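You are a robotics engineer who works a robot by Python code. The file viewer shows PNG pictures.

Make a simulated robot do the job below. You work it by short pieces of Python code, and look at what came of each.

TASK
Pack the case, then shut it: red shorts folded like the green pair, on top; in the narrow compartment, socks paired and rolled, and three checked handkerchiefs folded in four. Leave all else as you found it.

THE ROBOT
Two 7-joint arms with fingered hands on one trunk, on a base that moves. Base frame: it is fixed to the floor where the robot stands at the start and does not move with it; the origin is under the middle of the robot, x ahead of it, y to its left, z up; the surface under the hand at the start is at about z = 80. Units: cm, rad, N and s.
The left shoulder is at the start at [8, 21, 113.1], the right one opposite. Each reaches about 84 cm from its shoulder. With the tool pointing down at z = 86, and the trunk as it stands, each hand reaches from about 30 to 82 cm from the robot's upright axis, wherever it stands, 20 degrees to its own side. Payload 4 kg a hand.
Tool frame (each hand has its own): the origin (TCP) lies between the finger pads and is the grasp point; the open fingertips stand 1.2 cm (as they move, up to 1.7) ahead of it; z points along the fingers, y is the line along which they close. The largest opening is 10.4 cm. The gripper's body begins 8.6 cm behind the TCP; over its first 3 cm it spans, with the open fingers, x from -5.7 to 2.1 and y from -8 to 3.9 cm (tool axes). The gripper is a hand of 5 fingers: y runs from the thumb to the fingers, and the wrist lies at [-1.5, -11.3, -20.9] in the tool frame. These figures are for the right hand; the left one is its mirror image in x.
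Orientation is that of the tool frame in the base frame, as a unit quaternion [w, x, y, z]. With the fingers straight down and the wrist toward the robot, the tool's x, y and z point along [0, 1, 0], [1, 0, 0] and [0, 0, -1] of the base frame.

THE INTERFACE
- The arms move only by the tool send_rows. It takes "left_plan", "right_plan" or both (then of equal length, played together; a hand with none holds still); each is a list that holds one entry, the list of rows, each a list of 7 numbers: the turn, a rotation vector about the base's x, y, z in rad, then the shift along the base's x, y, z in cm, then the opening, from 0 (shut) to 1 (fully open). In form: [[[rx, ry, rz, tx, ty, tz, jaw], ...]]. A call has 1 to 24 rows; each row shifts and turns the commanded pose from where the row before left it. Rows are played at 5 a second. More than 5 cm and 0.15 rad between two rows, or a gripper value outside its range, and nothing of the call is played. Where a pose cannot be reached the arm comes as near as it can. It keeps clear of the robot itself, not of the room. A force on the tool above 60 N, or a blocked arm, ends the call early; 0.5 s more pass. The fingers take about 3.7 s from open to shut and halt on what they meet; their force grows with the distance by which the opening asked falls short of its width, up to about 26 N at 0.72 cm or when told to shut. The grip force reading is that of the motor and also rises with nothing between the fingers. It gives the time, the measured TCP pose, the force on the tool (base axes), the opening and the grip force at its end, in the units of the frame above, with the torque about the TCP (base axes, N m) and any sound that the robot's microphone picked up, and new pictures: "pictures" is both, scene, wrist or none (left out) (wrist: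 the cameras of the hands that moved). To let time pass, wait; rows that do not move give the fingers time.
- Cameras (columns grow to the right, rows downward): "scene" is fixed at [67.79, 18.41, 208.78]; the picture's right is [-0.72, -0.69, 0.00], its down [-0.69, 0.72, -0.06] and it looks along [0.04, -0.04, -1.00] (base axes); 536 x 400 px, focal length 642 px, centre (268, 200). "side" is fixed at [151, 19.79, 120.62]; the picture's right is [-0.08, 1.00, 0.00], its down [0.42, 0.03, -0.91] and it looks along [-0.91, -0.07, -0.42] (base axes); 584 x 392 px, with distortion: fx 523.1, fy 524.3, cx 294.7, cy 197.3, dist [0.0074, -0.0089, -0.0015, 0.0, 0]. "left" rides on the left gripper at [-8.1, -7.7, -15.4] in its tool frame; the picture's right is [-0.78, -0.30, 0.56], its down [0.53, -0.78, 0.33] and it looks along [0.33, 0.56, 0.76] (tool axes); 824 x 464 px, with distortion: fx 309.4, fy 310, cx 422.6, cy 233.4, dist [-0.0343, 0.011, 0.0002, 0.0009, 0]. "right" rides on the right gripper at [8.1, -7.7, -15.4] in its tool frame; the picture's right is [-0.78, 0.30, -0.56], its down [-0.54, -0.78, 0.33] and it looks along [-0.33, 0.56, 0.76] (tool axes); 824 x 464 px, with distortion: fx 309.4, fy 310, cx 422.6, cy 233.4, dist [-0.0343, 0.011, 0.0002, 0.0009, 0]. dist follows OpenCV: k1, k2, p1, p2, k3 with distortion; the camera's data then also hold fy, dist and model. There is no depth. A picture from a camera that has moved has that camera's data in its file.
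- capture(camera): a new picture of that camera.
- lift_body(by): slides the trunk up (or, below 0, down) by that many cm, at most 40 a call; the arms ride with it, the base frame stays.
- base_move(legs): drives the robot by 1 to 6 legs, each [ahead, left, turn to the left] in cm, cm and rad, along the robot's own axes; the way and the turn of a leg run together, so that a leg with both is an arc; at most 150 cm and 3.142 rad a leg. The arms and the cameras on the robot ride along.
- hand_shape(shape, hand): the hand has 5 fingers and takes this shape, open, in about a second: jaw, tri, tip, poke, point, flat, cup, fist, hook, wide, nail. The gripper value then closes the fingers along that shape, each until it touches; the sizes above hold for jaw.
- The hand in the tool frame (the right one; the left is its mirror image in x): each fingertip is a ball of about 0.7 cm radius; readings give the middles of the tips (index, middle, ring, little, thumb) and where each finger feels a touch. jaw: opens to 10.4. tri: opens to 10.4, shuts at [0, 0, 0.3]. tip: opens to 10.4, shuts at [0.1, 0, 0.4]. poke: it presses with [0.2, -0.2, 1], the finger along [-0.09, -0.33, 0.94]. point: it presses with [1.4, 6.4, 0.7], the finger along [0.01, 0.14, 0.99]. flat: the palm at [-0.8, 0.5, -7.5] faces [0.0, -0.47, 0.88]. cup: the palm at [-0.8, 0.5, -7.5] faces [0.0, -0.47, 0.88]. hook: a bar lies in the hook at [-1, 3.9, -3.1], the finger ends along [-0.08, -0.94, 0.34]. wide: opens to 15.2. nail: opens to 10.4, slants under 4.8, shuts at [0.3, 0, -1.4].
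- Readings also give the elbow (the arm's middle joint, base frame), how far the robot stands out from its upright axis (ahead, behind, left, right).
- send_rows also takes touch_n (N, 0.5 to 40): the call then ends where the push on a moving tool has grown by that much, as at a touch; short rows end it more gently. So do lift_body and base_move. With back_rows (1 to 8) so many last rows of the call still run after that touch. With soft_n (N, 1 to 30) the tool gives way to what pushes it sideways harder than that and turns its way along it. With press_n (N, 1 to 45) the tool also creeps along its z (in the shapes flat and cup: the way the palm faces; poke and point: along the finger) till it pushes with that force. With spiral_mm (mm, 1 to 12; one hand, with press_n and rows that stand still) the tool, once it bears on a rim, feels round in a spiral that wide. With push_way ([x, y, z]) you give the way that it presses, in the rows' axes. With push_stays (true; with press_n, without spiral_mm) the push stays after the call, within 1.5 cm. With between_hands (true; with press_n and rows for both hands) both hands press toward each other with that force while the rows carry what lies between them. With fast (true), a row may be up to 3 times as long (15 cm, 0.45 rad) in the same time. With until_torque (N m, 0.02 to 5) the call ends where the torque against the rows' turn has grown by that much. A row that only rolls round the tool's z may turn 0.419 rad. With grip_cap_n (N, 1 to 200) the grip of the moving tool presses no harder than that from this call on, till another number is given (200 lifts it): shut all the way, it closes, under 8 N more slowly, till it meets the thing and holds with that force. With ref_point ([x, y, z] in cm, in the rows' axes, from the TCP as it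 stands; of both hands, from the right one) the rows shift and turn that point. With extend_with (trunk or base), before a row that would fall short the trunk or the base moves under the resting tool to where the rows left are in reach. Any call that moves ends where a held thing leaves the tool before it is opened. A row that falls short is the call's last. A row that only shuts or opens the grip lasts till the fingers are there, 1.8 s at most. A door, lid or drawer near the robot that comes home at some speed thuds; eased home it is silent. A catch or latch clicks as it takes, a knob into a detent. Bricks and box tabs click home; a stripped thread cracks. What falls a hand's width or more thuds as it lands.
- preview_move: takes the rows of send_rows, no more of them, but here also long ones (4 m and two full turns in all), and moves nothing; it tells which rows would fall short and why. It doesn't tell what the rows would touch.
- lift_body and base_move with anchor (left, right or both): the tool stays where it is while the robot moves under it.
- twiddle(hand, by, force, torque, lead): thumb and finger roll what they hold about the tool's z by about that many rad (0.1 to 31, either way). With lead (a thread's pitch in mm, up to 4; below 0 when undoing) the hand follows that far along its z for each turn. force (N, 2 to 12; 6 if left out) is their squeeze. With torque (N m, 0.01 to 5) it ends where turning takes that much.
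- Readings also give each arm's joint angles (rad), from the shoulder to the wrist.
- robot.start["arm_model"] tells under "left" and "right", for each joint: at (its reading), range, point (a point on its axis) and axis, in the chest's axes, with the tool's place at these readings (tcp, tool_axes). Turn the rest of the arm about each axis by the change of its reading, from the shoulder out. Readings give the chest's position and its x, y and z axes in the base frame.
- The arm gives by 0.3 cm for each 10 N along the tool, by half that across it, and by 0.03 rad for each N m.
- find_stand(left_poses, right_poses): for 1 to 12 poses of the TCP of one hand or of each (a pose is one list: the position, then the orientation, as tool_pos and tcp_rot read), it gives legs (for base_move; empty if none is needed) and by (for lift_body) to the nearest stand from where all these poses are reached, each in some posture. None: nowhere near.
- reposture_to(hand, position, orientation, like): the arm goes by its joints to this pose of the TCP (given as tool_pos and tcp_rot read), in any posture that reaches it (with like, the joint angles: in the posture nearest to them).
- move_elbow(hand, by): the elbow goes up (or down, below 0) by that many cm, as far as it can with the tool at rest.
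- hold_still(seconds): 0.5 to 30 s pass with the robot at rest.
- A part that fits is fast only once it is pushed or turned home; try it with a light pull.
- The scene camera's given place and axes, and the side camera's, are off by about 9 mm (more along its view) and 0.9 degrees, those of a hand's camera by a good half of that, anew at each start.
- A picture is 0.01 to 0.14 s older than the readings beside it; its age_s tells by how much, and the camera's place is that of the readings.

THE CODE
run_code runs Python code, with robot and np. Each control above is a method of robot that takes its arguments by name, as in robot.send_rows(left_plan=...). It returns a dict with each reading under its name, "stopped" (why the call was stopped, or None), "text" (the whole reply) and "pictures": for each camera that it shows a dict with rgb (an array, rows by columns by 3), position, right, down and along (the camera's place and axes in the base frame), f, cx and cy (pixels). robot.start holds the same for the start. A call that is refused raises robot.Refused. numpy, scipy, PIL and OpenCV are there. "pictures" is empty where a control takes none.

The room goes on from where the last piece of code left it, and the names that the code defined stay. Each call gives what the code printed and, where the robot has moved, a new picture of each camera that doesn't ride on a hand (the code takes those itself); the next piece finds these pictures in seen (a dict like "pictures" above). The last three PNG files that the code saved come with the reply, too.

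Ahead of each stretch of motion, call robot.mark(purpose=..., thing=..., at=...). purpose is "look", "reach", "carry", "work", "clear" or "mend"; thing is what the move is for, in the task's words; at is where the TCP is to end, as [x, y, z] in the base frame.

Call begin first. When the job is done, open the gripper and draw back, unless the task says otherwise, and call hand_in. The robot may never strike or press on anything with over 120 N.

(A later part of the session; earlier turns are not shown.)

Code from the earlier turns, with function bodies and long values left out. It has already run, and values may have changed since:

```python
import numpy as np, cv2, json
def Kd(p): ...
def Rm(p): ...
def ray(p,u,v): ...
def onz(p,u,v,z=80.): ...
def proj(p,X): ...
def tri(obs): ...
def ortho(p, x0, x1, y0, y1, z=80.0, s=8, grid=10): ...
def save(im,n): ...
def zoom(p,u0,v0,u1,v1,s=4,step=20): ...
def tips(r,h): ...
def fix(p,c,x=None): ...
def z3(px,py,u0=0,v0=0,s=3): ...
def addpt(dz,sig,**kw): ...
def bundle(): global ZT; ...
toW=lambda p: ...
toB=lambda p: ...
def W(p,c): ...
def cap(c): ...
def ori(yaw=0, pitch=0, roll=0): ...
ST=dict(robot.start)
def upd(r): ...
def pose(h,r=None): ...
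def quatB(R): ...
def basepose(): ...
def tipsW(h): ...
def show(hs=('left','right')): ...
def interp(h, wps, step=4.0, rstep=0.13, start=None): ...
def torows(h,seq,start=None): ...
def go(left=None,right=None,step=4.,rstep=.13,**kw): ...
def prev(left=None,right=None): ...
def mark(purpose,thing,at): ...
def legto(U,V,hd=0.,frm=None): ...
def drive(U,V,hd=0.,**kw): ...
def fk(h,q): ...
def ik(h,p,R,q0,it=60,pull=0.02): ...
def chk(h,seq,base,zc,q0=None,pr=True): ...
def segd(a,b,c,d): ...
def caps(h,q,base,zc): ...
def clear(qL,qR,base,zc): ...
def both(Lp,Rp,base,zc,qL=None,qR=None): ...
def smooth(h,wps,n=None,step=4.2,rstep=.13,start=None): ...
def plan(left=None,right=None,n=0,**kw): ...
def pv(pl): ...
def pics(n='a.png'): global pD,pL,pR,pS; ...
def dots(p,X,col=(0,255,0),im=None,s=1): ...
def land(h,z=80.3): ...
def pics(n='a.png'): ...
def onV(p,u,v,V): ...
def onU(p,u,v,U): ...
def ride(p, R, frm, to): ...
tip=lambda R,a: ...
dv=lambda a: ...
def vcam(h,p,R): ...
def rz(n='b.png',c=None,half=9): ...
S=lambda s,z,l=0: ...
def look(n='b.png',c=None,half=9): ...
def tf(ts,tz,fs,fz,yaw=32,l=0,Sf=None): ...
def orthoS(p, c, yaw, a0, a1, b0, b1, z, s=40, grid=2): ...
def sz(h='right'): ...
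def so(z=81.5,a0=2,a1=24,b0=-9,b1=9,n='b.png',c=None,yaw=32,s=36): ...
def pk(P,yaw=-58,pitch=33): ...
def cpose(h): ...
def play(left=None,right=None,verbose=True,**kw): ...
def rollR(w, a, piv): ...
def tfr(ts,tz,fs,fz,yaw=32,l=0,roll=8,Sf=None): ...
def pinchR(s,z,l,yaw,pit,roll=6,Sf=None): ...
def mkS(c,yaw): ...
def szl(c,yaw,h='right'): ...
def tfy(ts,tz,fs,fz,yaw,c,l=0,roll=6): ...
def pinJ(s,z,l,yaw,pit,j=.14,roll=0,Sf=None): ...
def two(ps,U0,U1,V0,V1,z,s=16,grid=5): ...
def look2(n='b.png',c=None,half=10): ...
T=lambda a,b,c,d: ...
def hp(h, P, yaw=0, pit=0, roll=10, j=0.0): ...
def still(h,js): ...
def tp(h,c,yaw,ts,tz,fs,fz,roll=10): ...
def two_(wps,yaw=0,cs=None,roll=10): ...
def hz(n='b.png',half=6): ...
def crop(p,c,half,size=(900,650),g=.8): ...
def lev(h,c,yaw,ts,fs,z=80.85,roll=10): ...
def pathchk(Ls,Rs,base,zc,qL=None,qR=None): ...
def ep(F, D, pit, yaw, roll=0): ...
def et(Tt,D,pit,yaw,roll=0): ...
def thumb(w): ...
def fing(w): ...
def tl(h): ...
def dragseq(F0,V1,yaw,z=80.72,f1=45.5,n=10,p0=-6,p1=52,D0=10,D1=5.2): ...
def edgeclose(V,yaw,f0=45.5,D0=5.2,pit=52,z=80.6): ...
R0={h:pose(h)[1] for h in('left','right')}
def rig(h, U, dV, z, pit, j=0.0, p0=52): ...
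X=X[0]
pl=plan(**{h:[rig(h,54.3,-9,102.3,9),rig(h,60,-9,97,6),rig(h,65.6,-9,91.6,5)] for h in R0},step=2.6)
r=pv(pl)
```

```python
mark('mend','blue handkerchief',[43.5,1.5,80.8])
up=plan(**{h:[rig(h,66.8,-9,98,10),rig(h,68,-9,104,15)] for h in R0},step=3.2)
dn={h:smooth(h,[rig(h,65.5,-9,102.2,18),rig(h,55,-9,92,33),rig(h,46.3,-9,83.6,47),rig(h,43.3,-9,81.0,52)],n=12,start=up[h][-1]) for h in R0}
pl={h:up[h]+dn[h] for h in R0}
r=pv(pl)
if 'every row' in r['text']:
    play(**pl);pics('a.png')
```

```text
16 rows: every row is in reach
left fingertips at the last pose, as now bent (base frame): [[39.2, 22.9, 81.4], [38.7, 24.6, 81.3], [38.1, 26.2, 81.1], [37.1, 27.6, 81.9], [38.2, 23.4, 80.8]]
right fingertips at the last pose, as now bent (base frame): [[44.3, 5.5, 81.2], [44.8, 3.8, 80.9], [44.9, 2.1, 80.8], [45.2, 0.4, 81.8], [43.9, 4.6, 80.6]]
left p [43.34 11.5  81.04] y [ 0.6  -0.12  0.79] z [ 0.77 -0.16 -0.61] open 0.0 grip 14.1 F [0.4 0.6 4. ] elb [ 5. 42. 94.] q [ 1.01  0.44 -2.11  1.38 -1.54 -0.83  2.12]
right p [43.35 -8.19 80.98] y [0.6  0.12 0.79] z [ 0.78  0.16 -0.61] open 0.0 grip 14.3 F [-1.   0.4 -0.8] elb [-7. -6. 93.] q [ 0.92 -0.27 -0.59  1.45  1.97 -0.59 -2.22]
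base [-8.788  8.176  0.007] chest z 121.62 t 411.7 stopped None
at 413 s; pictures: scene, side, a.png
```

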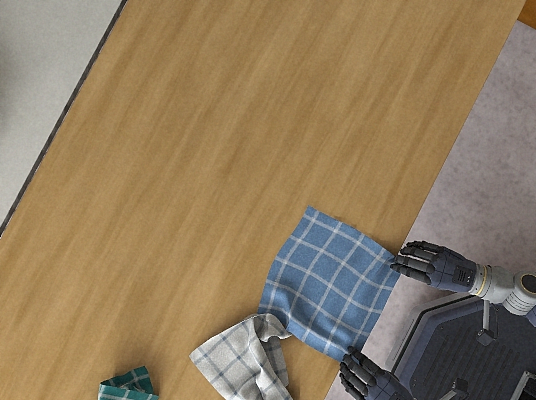

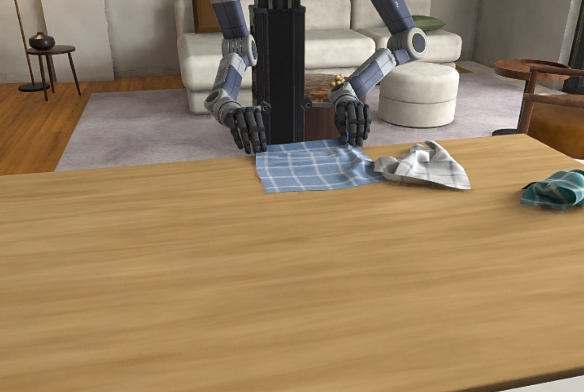

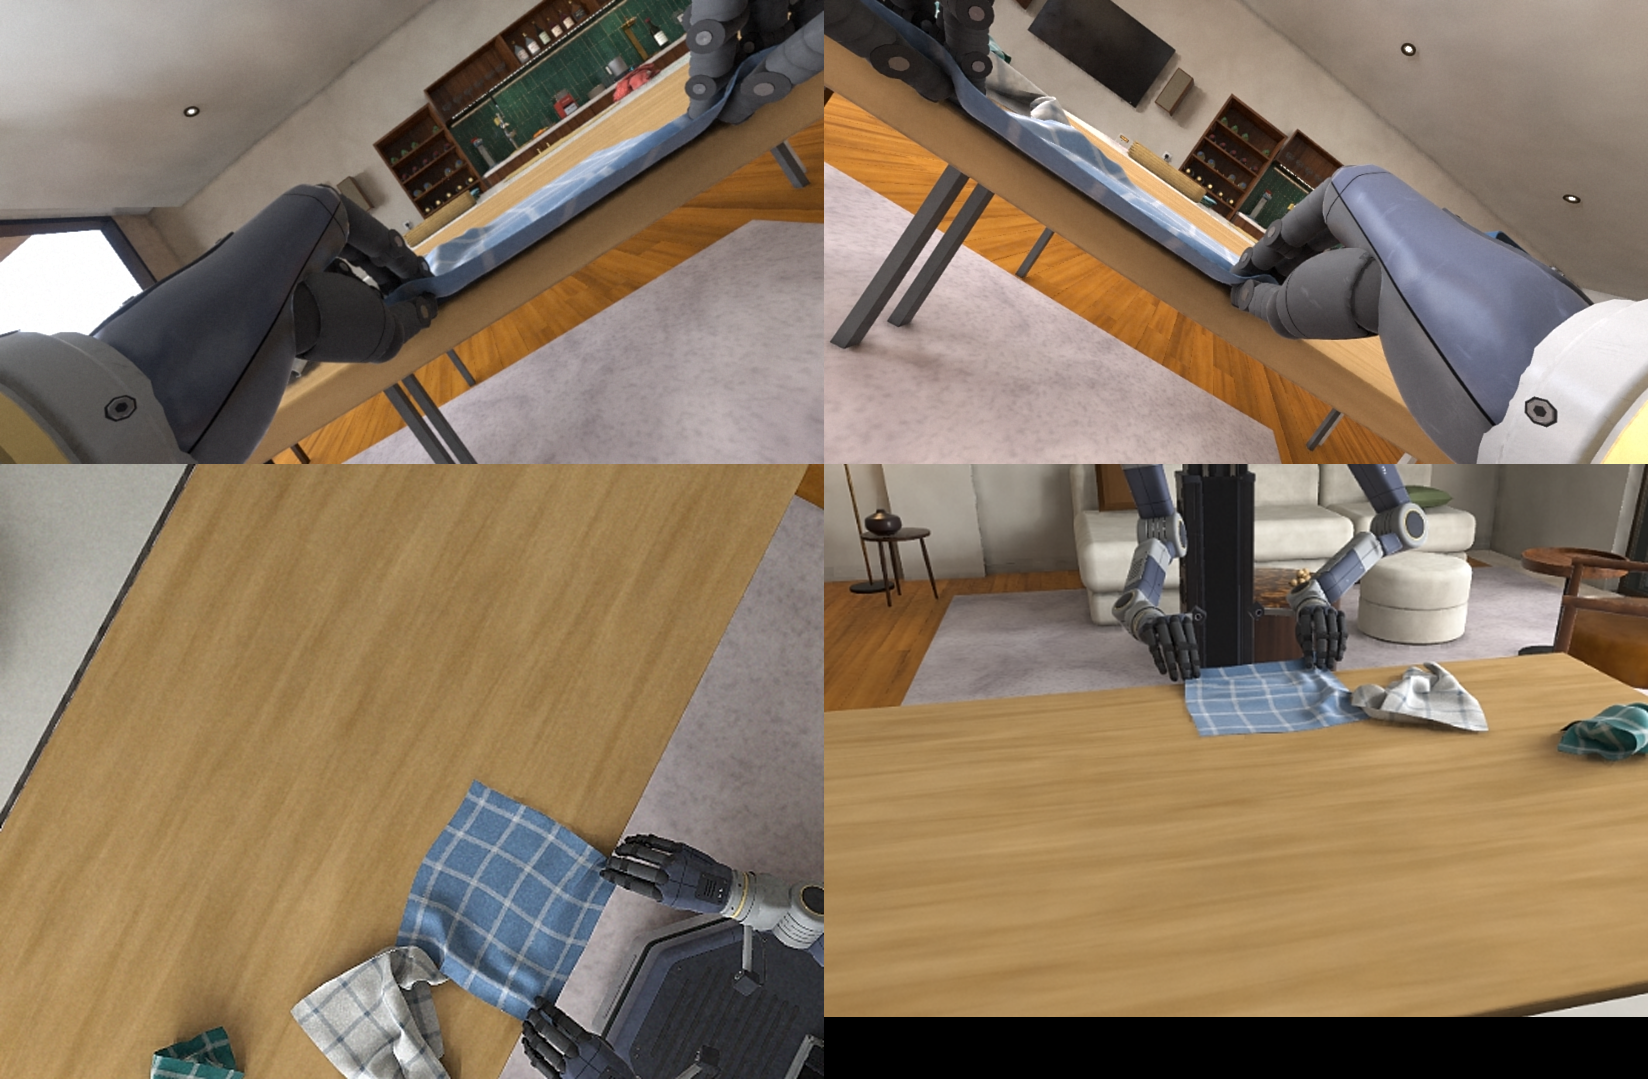

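```python
save(np.hstack([ortho(pS,40,78,-14,40,80.2,s=18,grid=5),crop(pD,[60,20,82],16,(800,684))]),'b.png')
```

```text
at 413 s; pictures: b.png
```

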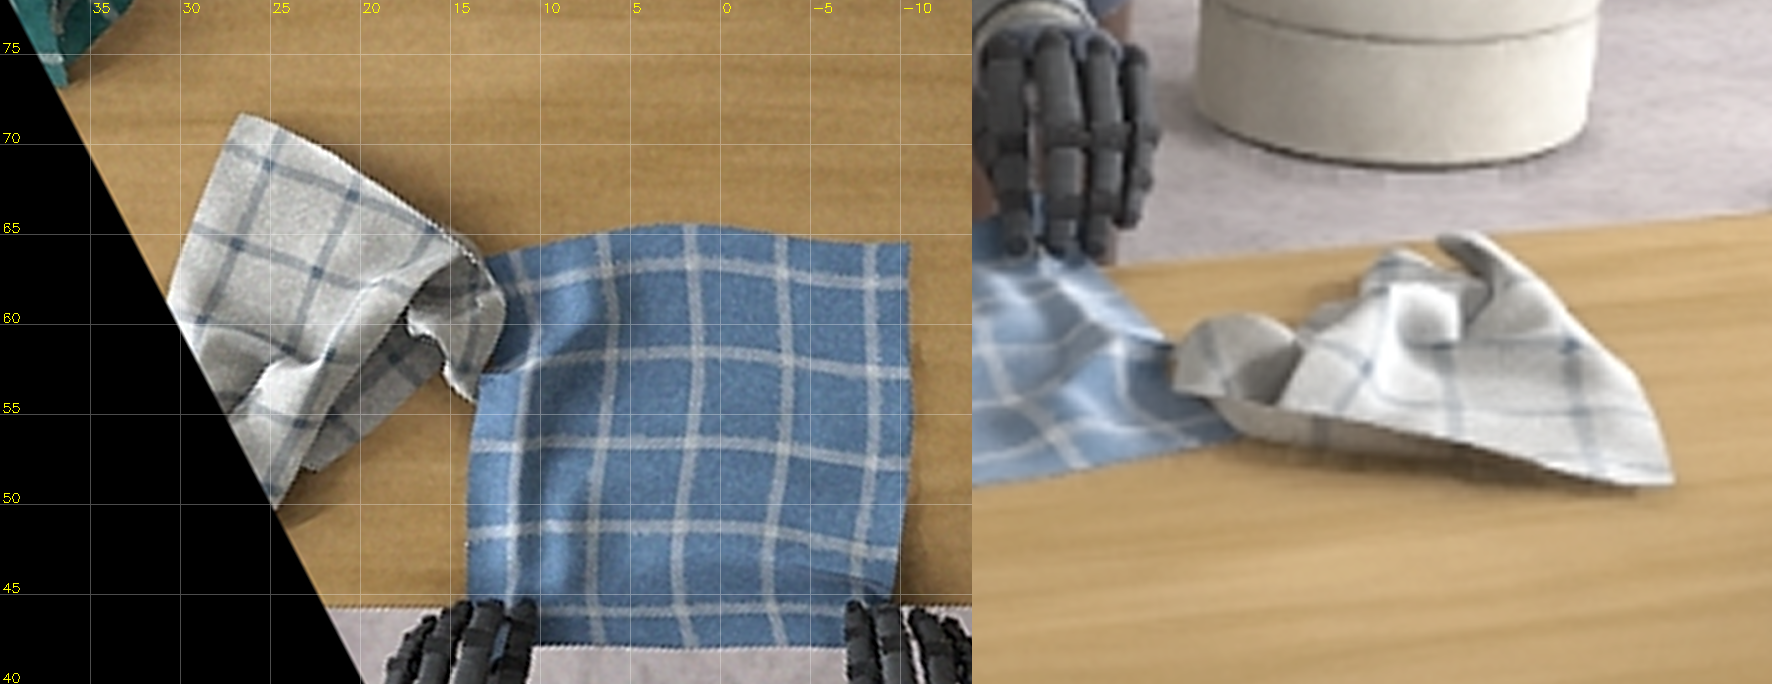

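```python
mark('mend','white handkerchief caught on the blue one',[59.5,16,86])
p,R=pose('left')
a=[(p+[0,0,-.05*i],R,.05*i) for i in range(1,5)]
b=smooth('left',[([40.6,12,80.6],ori(-12,48),.3),([40.5,12.8,85],ori(-15,32),.3),([50,15,88],ori(-22,12),.2),([59.3,16.3,87],ori(-28,0),.15)],start=a[-1])
pl={'left':a+b};r=pv(pl)
if 'every row' in r['text']:
    play(**pl);pics('a.png')
    save(np.hstack([ortho(pL,48,70,6,30,81.5,s=30,grid=2),crop(pD,[60,20,82],16,(800,660))]),'b.png')
```

```text
12 rows: every row is in reach
left fingertips at the last pose, as now bent (base frame): [[52.8, 31.9, 86.5], [52.9, 33.6, 86.7], [52.8, 35.4, 87.0], [53.2, 36.7, 88.2], [51.9, 32.7, 86.8]]
left p [59.31 16.25 87.05] y [ 0.88 -0.48 -0.  ] z [-0. -0. -1.] open 1.8 grip 0.1 F [0.7 1.2 0. ] elb [ 26.  40. 113.] q [ 0.33  1.3  -1.6   0.88  1.32 -0.73  0.1 ]
base [-8.791  8.166  0.007] chest z 121.57 t 417.9 stopped None
at 418 s; pictures: scene, side, a.png, b.png
```

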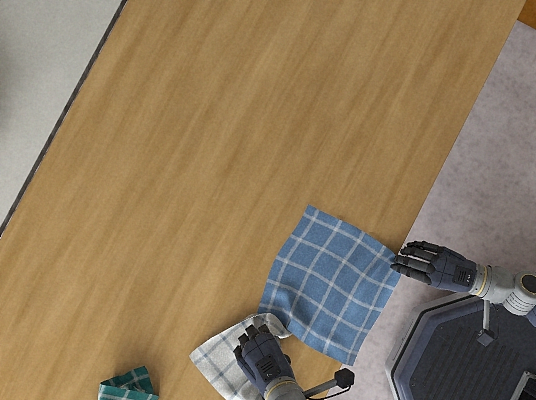

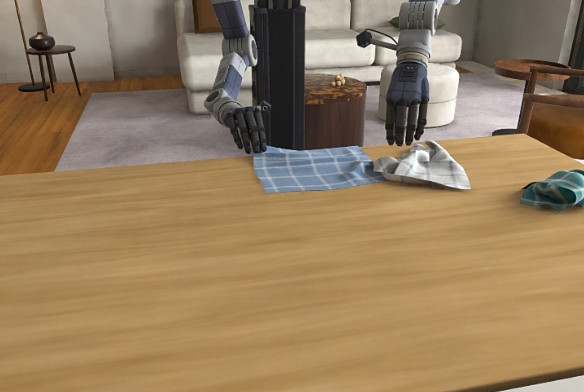

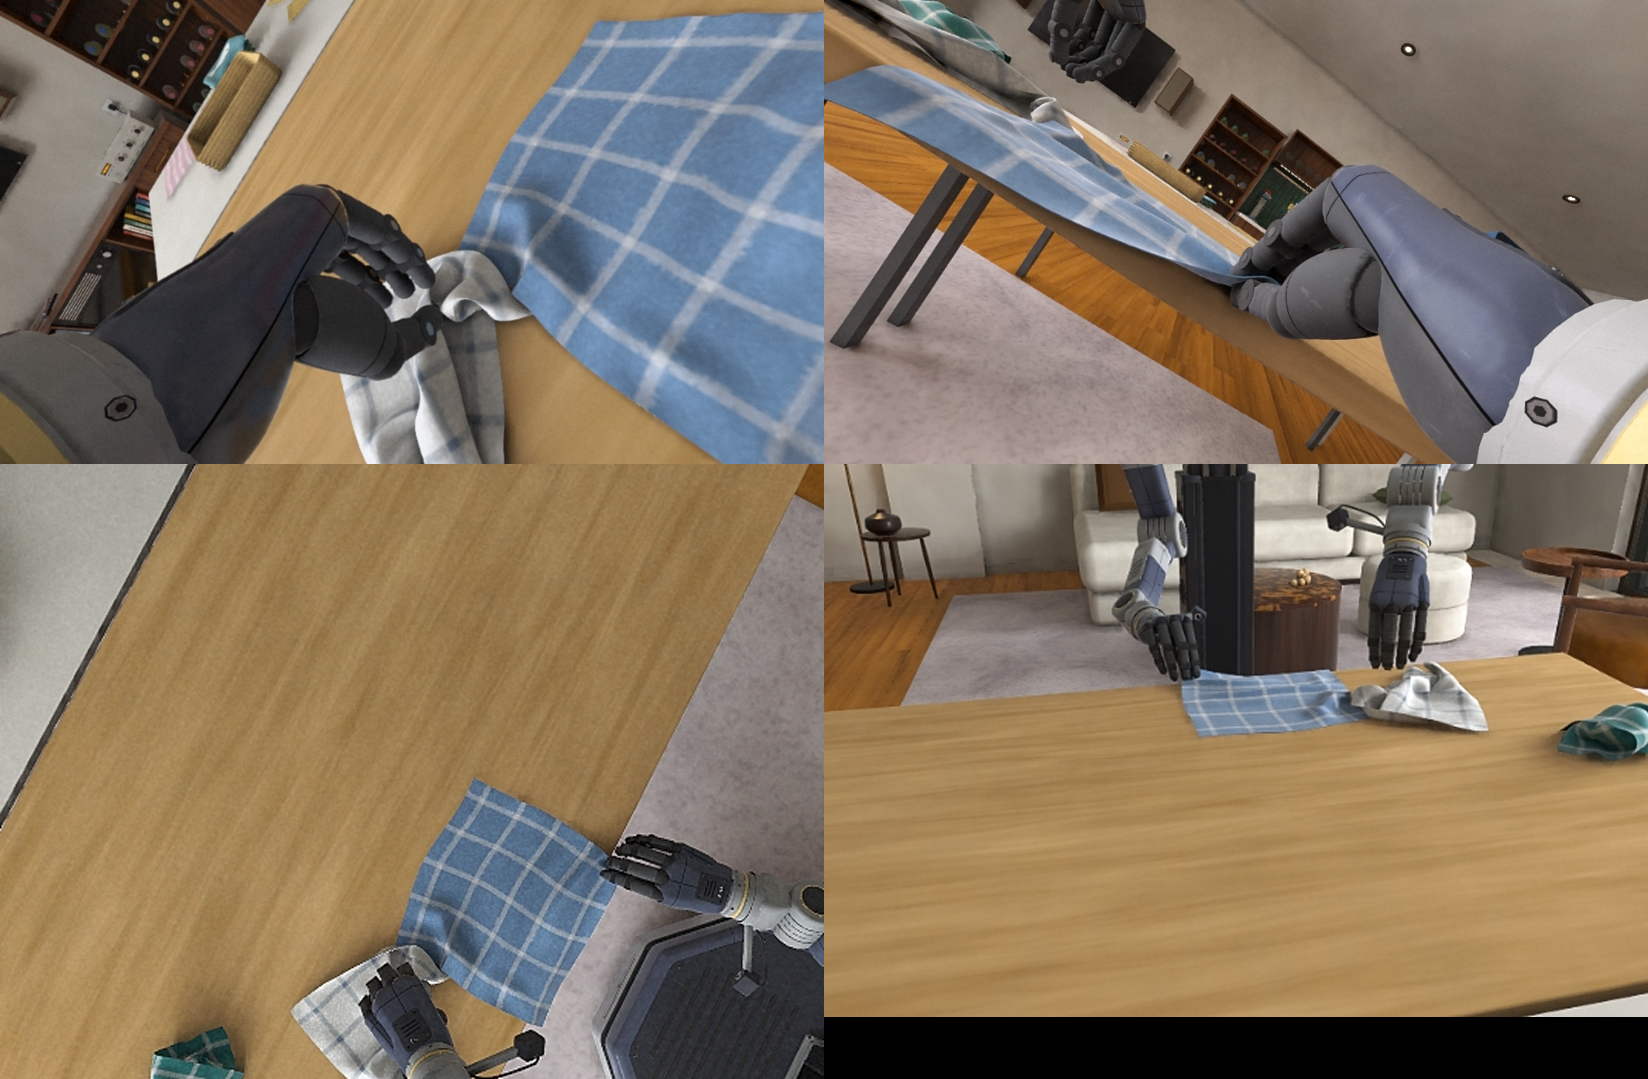

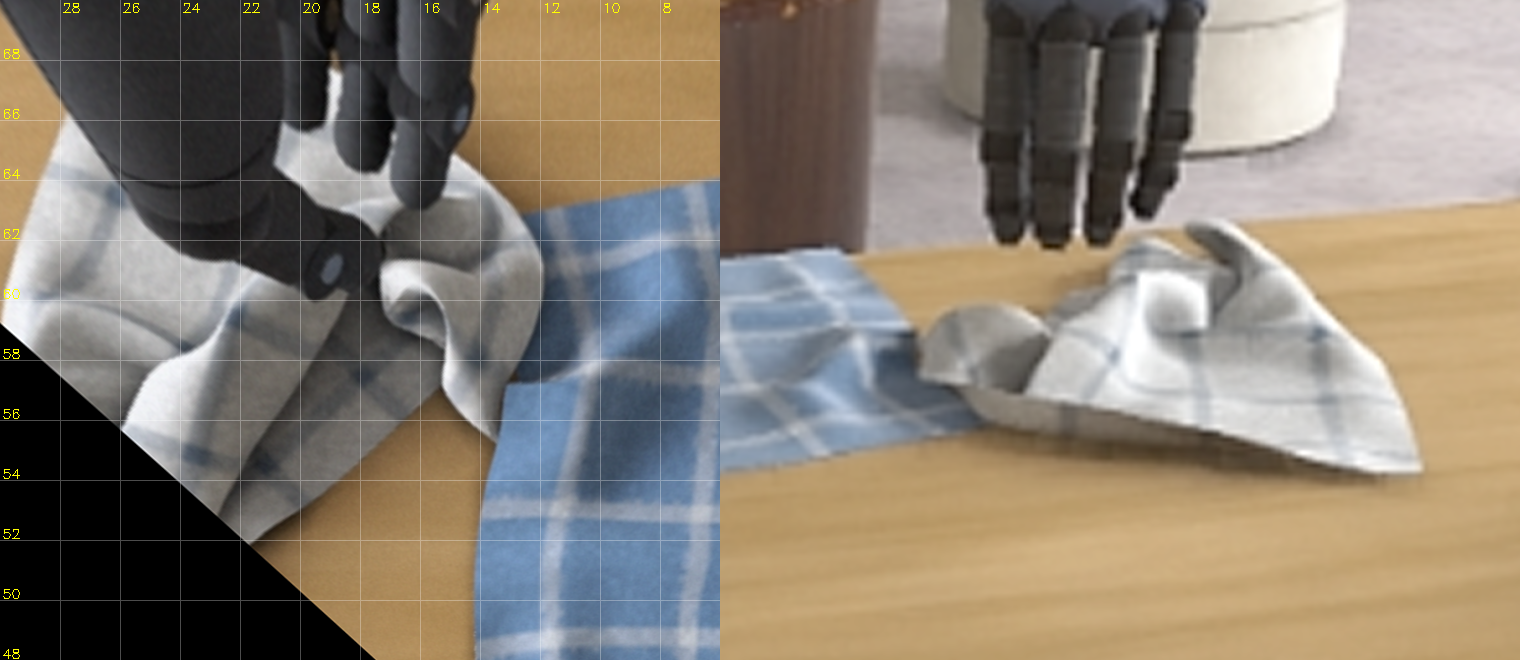

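```python
mark('mend','white handkerchief caught on the blue one',[65.5,20.5,81])
pl=plan(left=[hp('left',[65,20.3,85.5],-20,8,0,.06),hp('left',[65.6,20.6,82.2],-20,8,0,.06)],step=3)
pl['left']+=[hp('left',[65.6,20.6,z],-20,8,0,.06) for z in(81.2,80.75,80.65)]
r=pv(pl)
if 'every row' in r['text']:
    play(**pl);print(tipsW('left').round(2),ST['left_touch'])
    p,R=pose('right')
    mark('mend','blue handkerchief',[43.2,-17,81.1])
    play(right=[(p+[-.1*s/9,-s,.1],R,0.) for s in(1.5,3,4.5,6,7.5,9)])
    pics('a.png');save(np.hstack([ortho(pS,36,78,-24,36,80.2,s=16,grid=5),crop(pD,[58,10,82],20,(800,672))]),'b.png')
```

```text
7 rows: every row is in reach
left fingertips at the last pose, as now bent (base frame): [[58.2, 37.9, 80.8], [58.5, 39.6, 80.9], [58.6, 41.3, 81.2], [58.6, 42.8, 82.4], [56.0, 38.5, 80.7]]
| left_touch: [-, -, -, -, [-0.39, -1.22, 1.23]]
left p [65.66 20.65 81.34] y [ 0.93 -0.33  0.14] z [ 0.14 -0.04 -0.99] open 0.65 grip 0.1 F [-1.8  1.2  9.2] elb [ 26.  37. 109.] q [ 0.21  1.16 -1.5   0.48  1.39 -0.45 -0.11]
base [-8.788  8.176  0.007] chest z 121.63 t 419.5 stopped None
[[66.5  19.8  81.11]
 [66.99 21.35 81.17]
 [67.66 22.93 81.5 ]
 [68.3  24.32 82.77]
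 [64.78 20.88 81.06]] [None, None, None, None, [-0.39, -1.22, 1.23]]
| left_touch: [-, -, -, -, [-0.23, -1.42, 1.16]]
right p [ 43.31 -17.23  81.1 ] y [0.6  0.12 0.79] z [ 0.78  0.16 -0.61] open 0.0 grip 13.4 F [ 0.1  0.7 -1.4] elb [-5. -9. 92.] q [ 0.92 -0.14 -0.37  1.4   1.83 -0.78 -2.01]
base [-8.788  8.176  0.007] chest z 121.61 t 422.2 stopped None
at 422 s; pictures: scene, side, a.png, b.png
```

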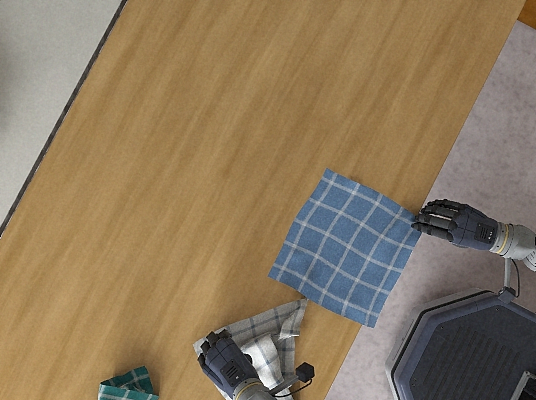

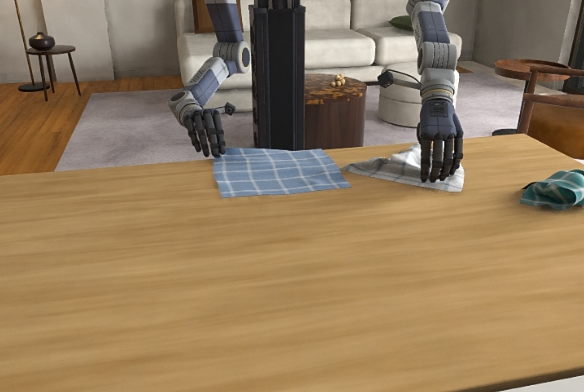

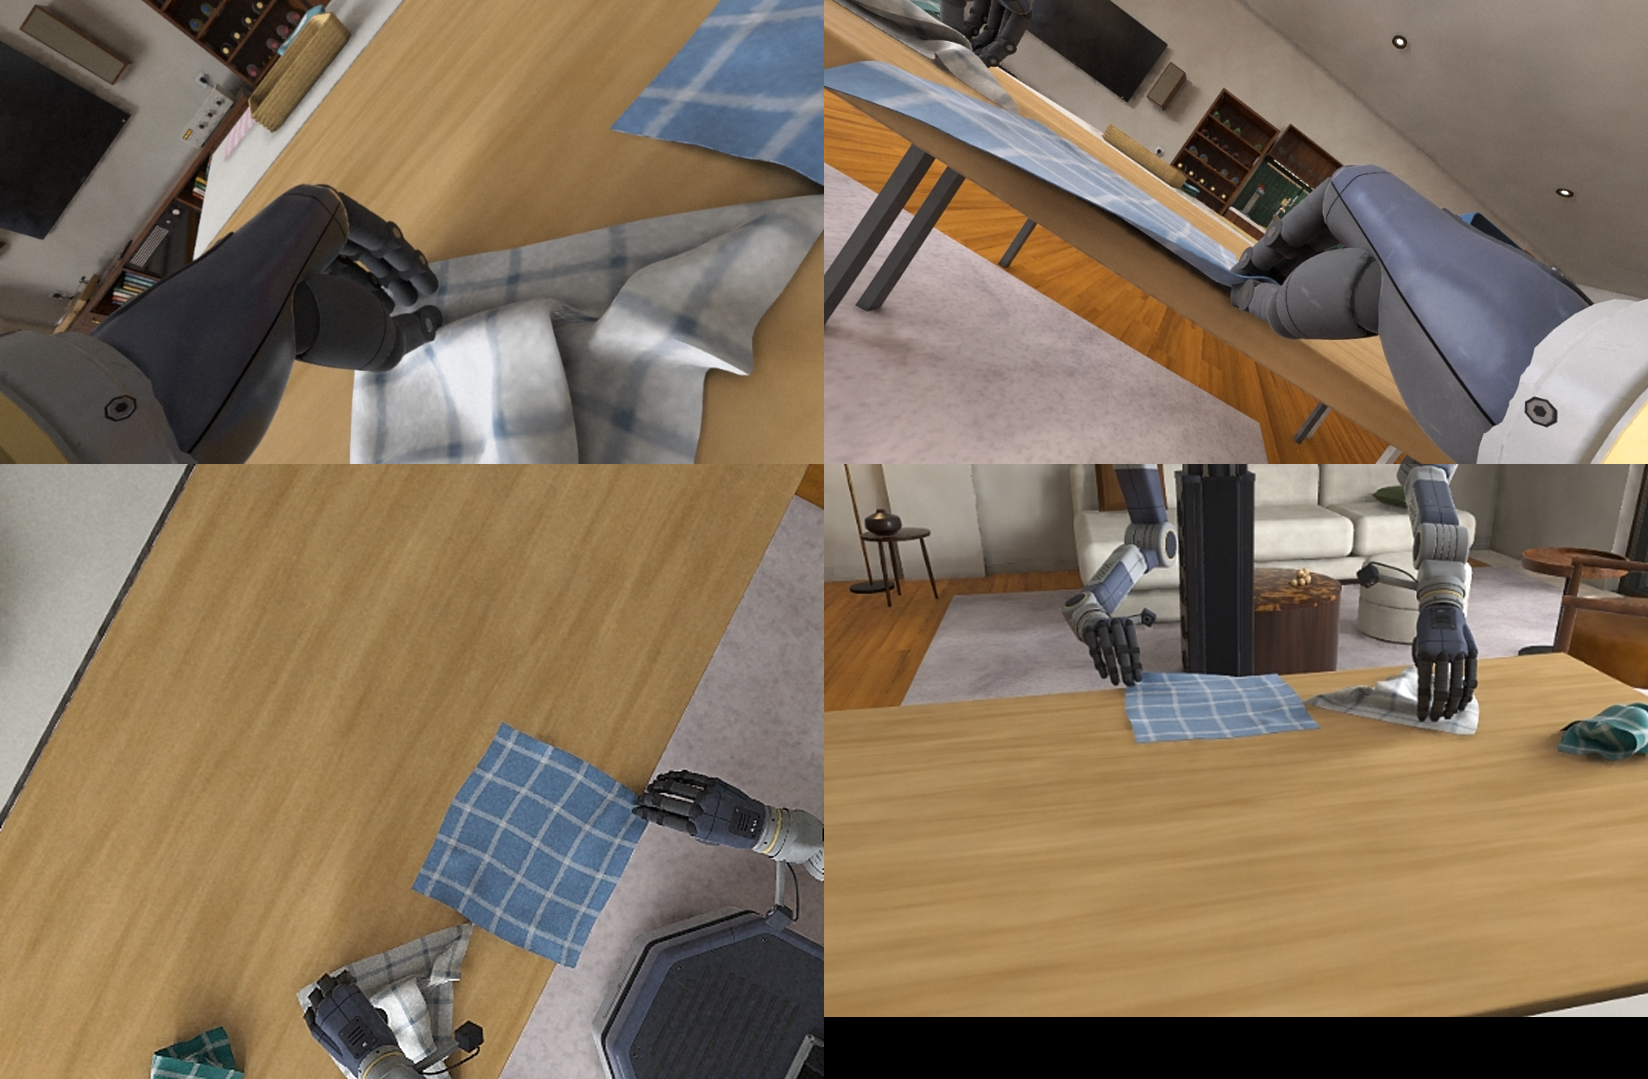

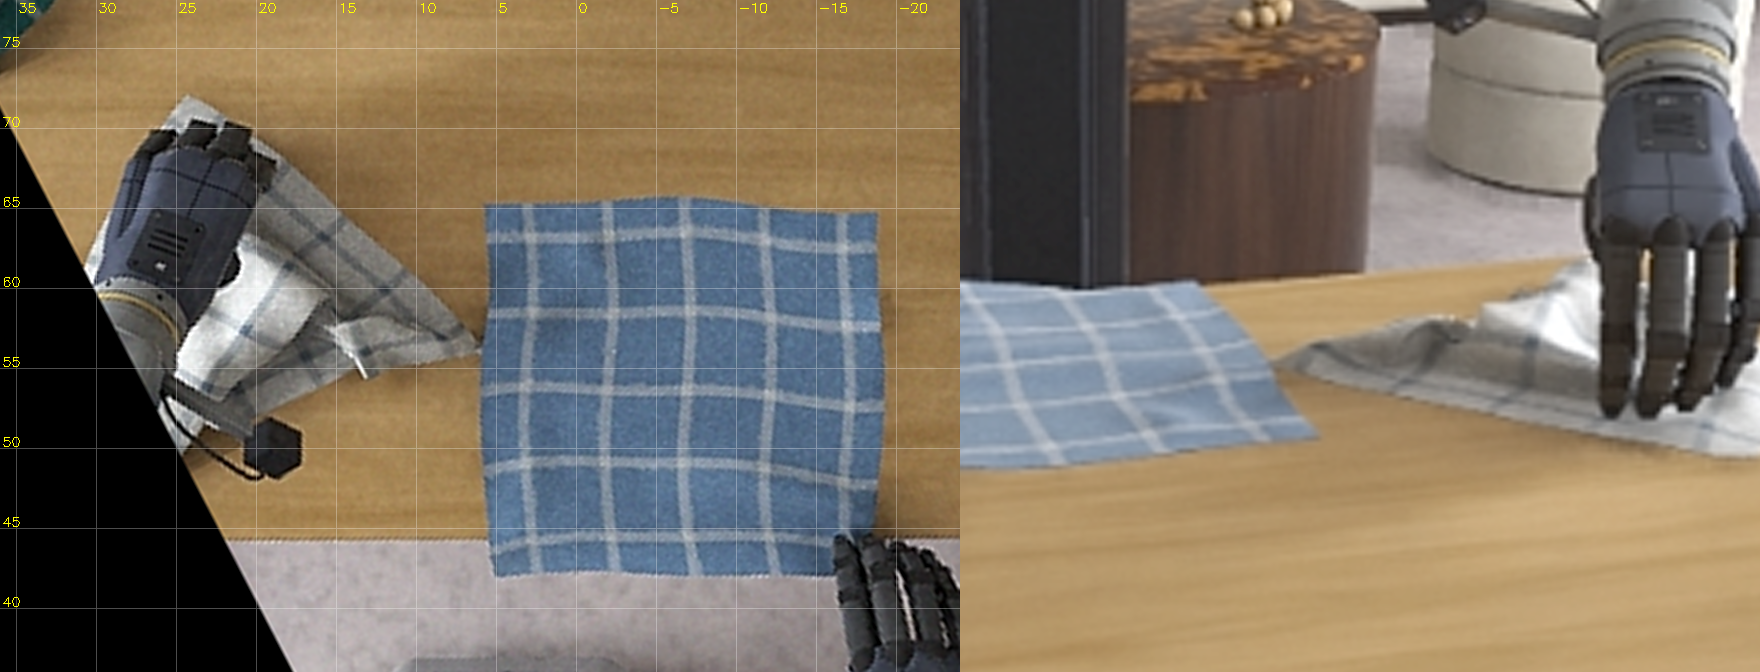

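```python
p,R=pose('right')
mark('mend','blue handkerchief',[43,-21.2,81.1])
play(right=[(p+[-.3*s/4,-s,0],R,0.) for s in(1,2,3,4)])
pics('a.png');save(np.hstack([ortho(pS,36,78,-28,32,80.2,s=16,grid=5),crop(pD,[58,5,82],20,(800,672))]),'b.png')
```

```text
| left_touch: [-, -, -, -, [-0.29, -1.4, 1.19]]
right p [ 43.07 -21.2   81.11] y [0.6  0.13 0.79] z [ 0.78  0.16 -0.61] open 0.0 grip 14.3 F [1.4 1.9 0.2] elb [ -3. -10.  91.] q [ 0.96 -0.08 -0.3   1.35  1.79 -0.88 -1.96]
base [-8.788  8.176  0.007] chest z 121.61 t 423.4 stopped None
at 423 s; pictures: scene, side, a.png, b.png
```

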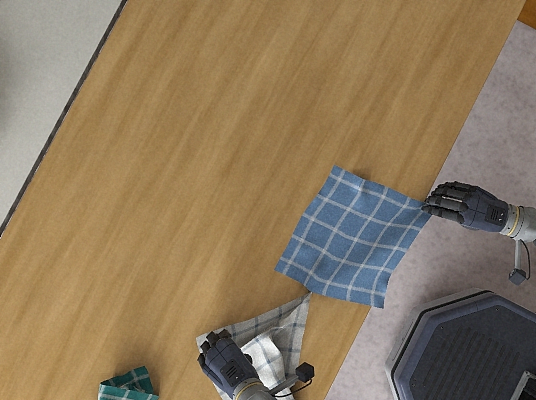

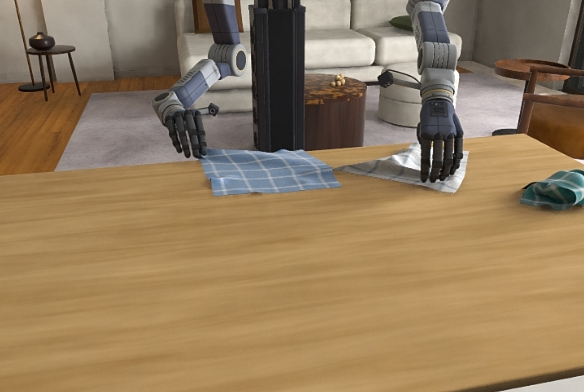

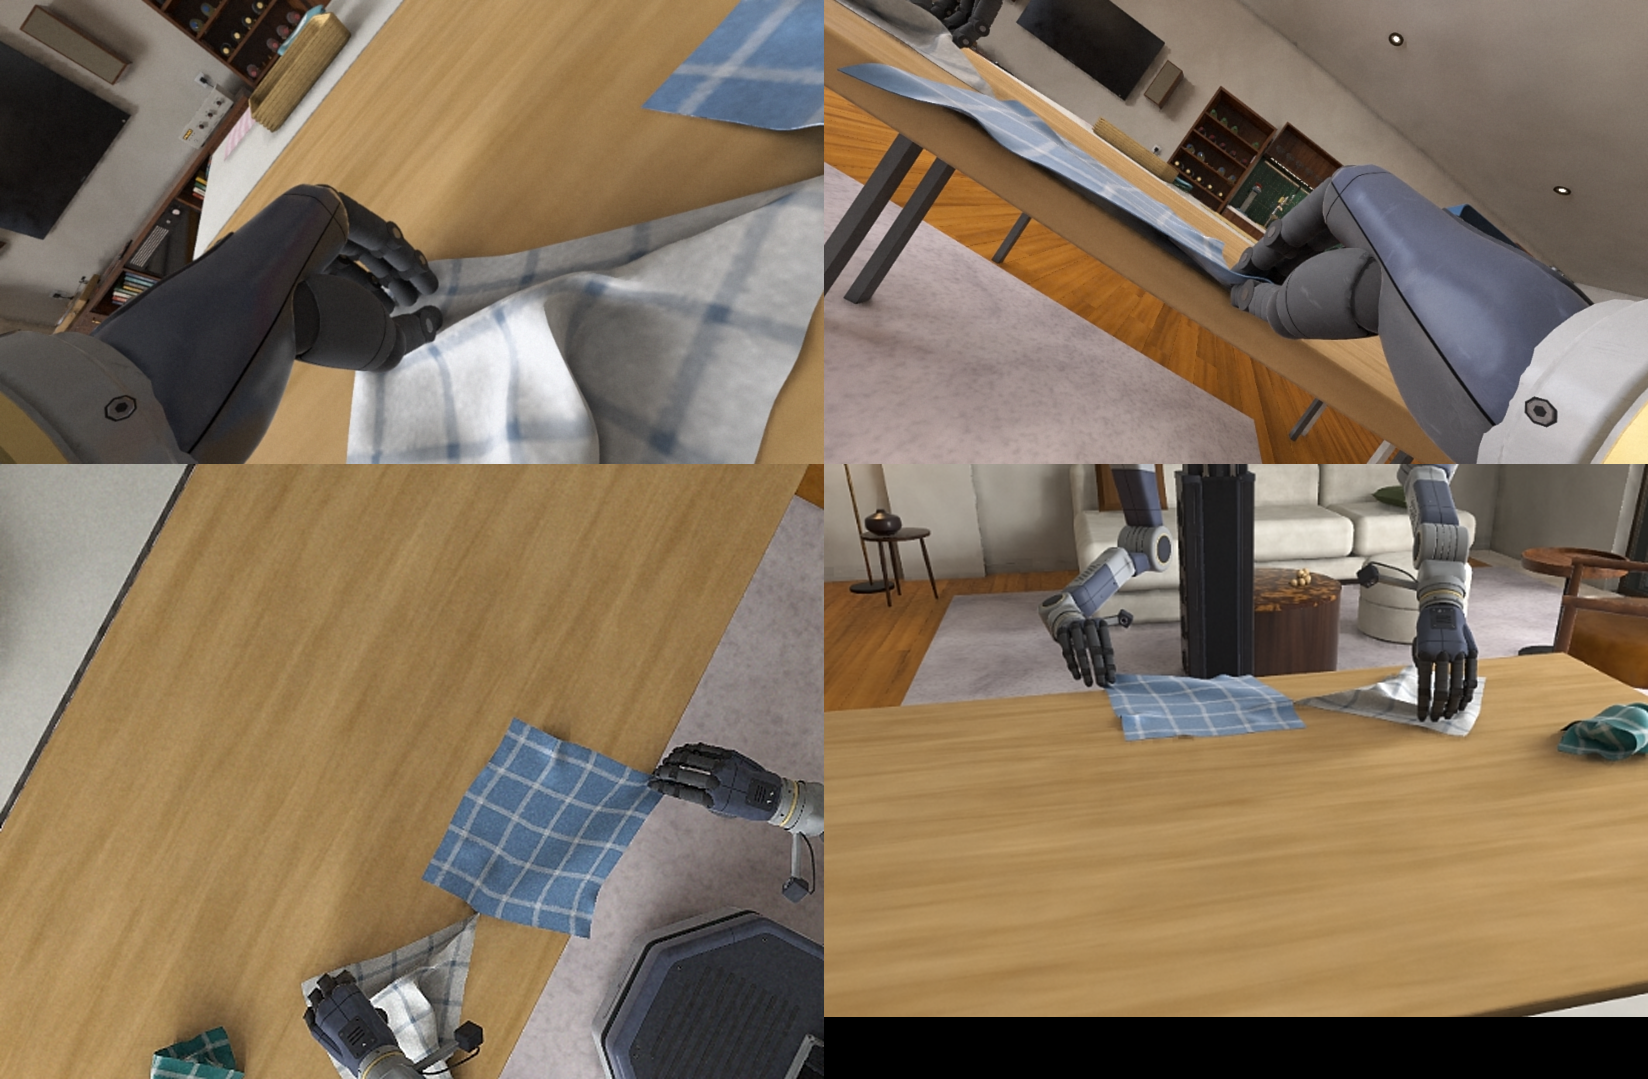

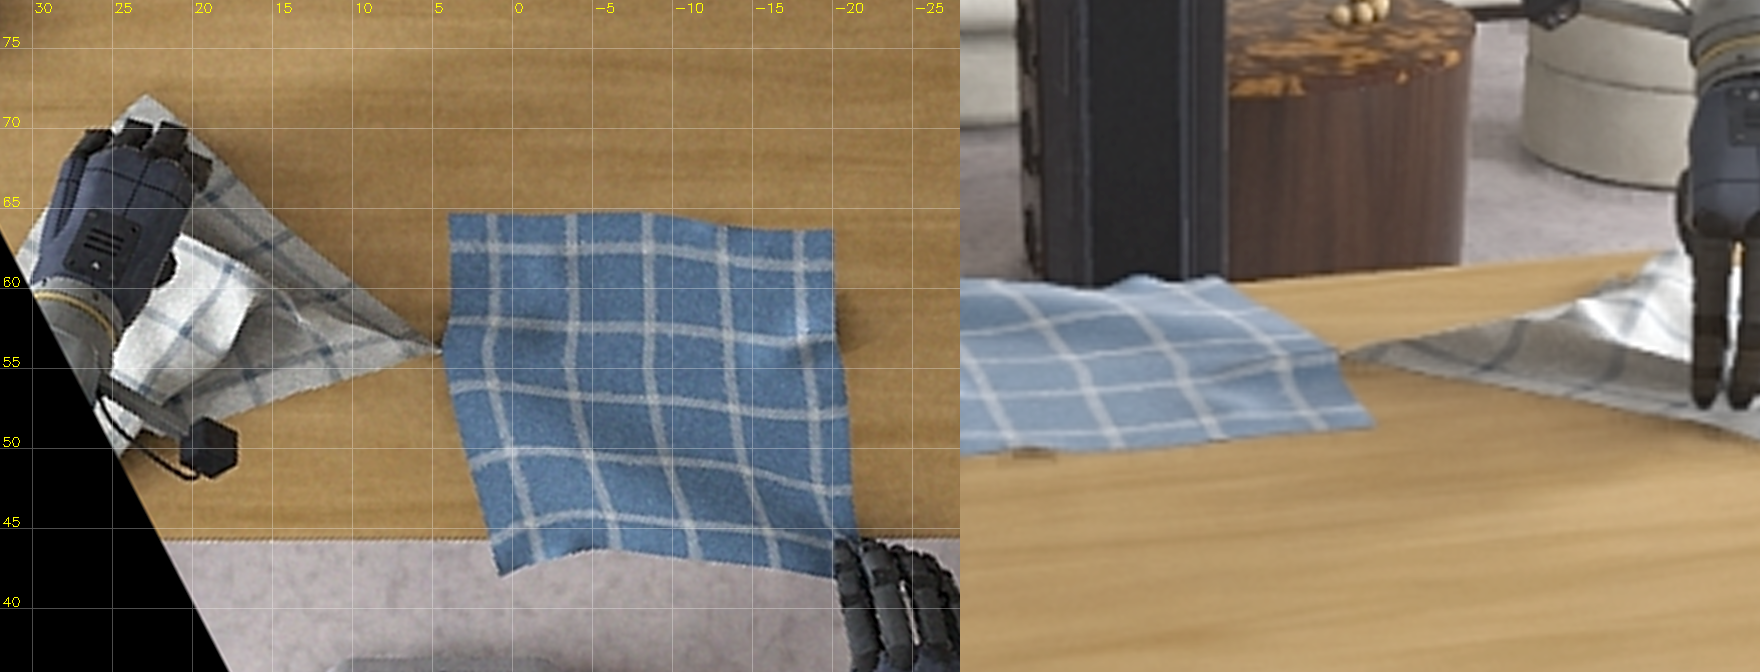

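```python
p,R=pose('right')
mark('mend','blue handkerchief',[42.5,-24.2,81.1])
play(right=[(p+[-.5*s/3,-s,0],R,0.) for s in(.75,1.5,2.25,3,3,3)])
print(ST['left_wrist_force'],ST['right_wrist_force'],ST.get('right_mean force'))
pics('a.png');save(np.hstack([ortho(pS,36,78,-28,32,80.2,s=16,grid=5),crop(pD,[58,5,82],20,(800,672))]),'b.png')
```

```text
| left_mean force: [0.0, -3.68, 10.72] | left_touch: [-, -, -, -, [-0.57, -1.46, 1.22]] | right_mean force: [0.68, 6.5, -0.78]
right p [ 42.57 -24.05  81.11] y [0.6  0.12 0.79] z [ 0.78  0.16 -0.61] open 0.0 grip 13.8 F [ 2.5  6.1 -0.8] elb [ -2. -11.  91.] q [ 0.98 -0.03 -0.25  1.3   1.77 -0.96 -1.93]
base [-8.788  8.176  0.007] chest z 121.61 t 425.1 stopped None
[-0.3, -4.5, 10.8] [0.6, 6.6, -0.8] [0.68, 6.5, -0.78]
at 425 s; pictures: scene, side, a.png, b.png
```

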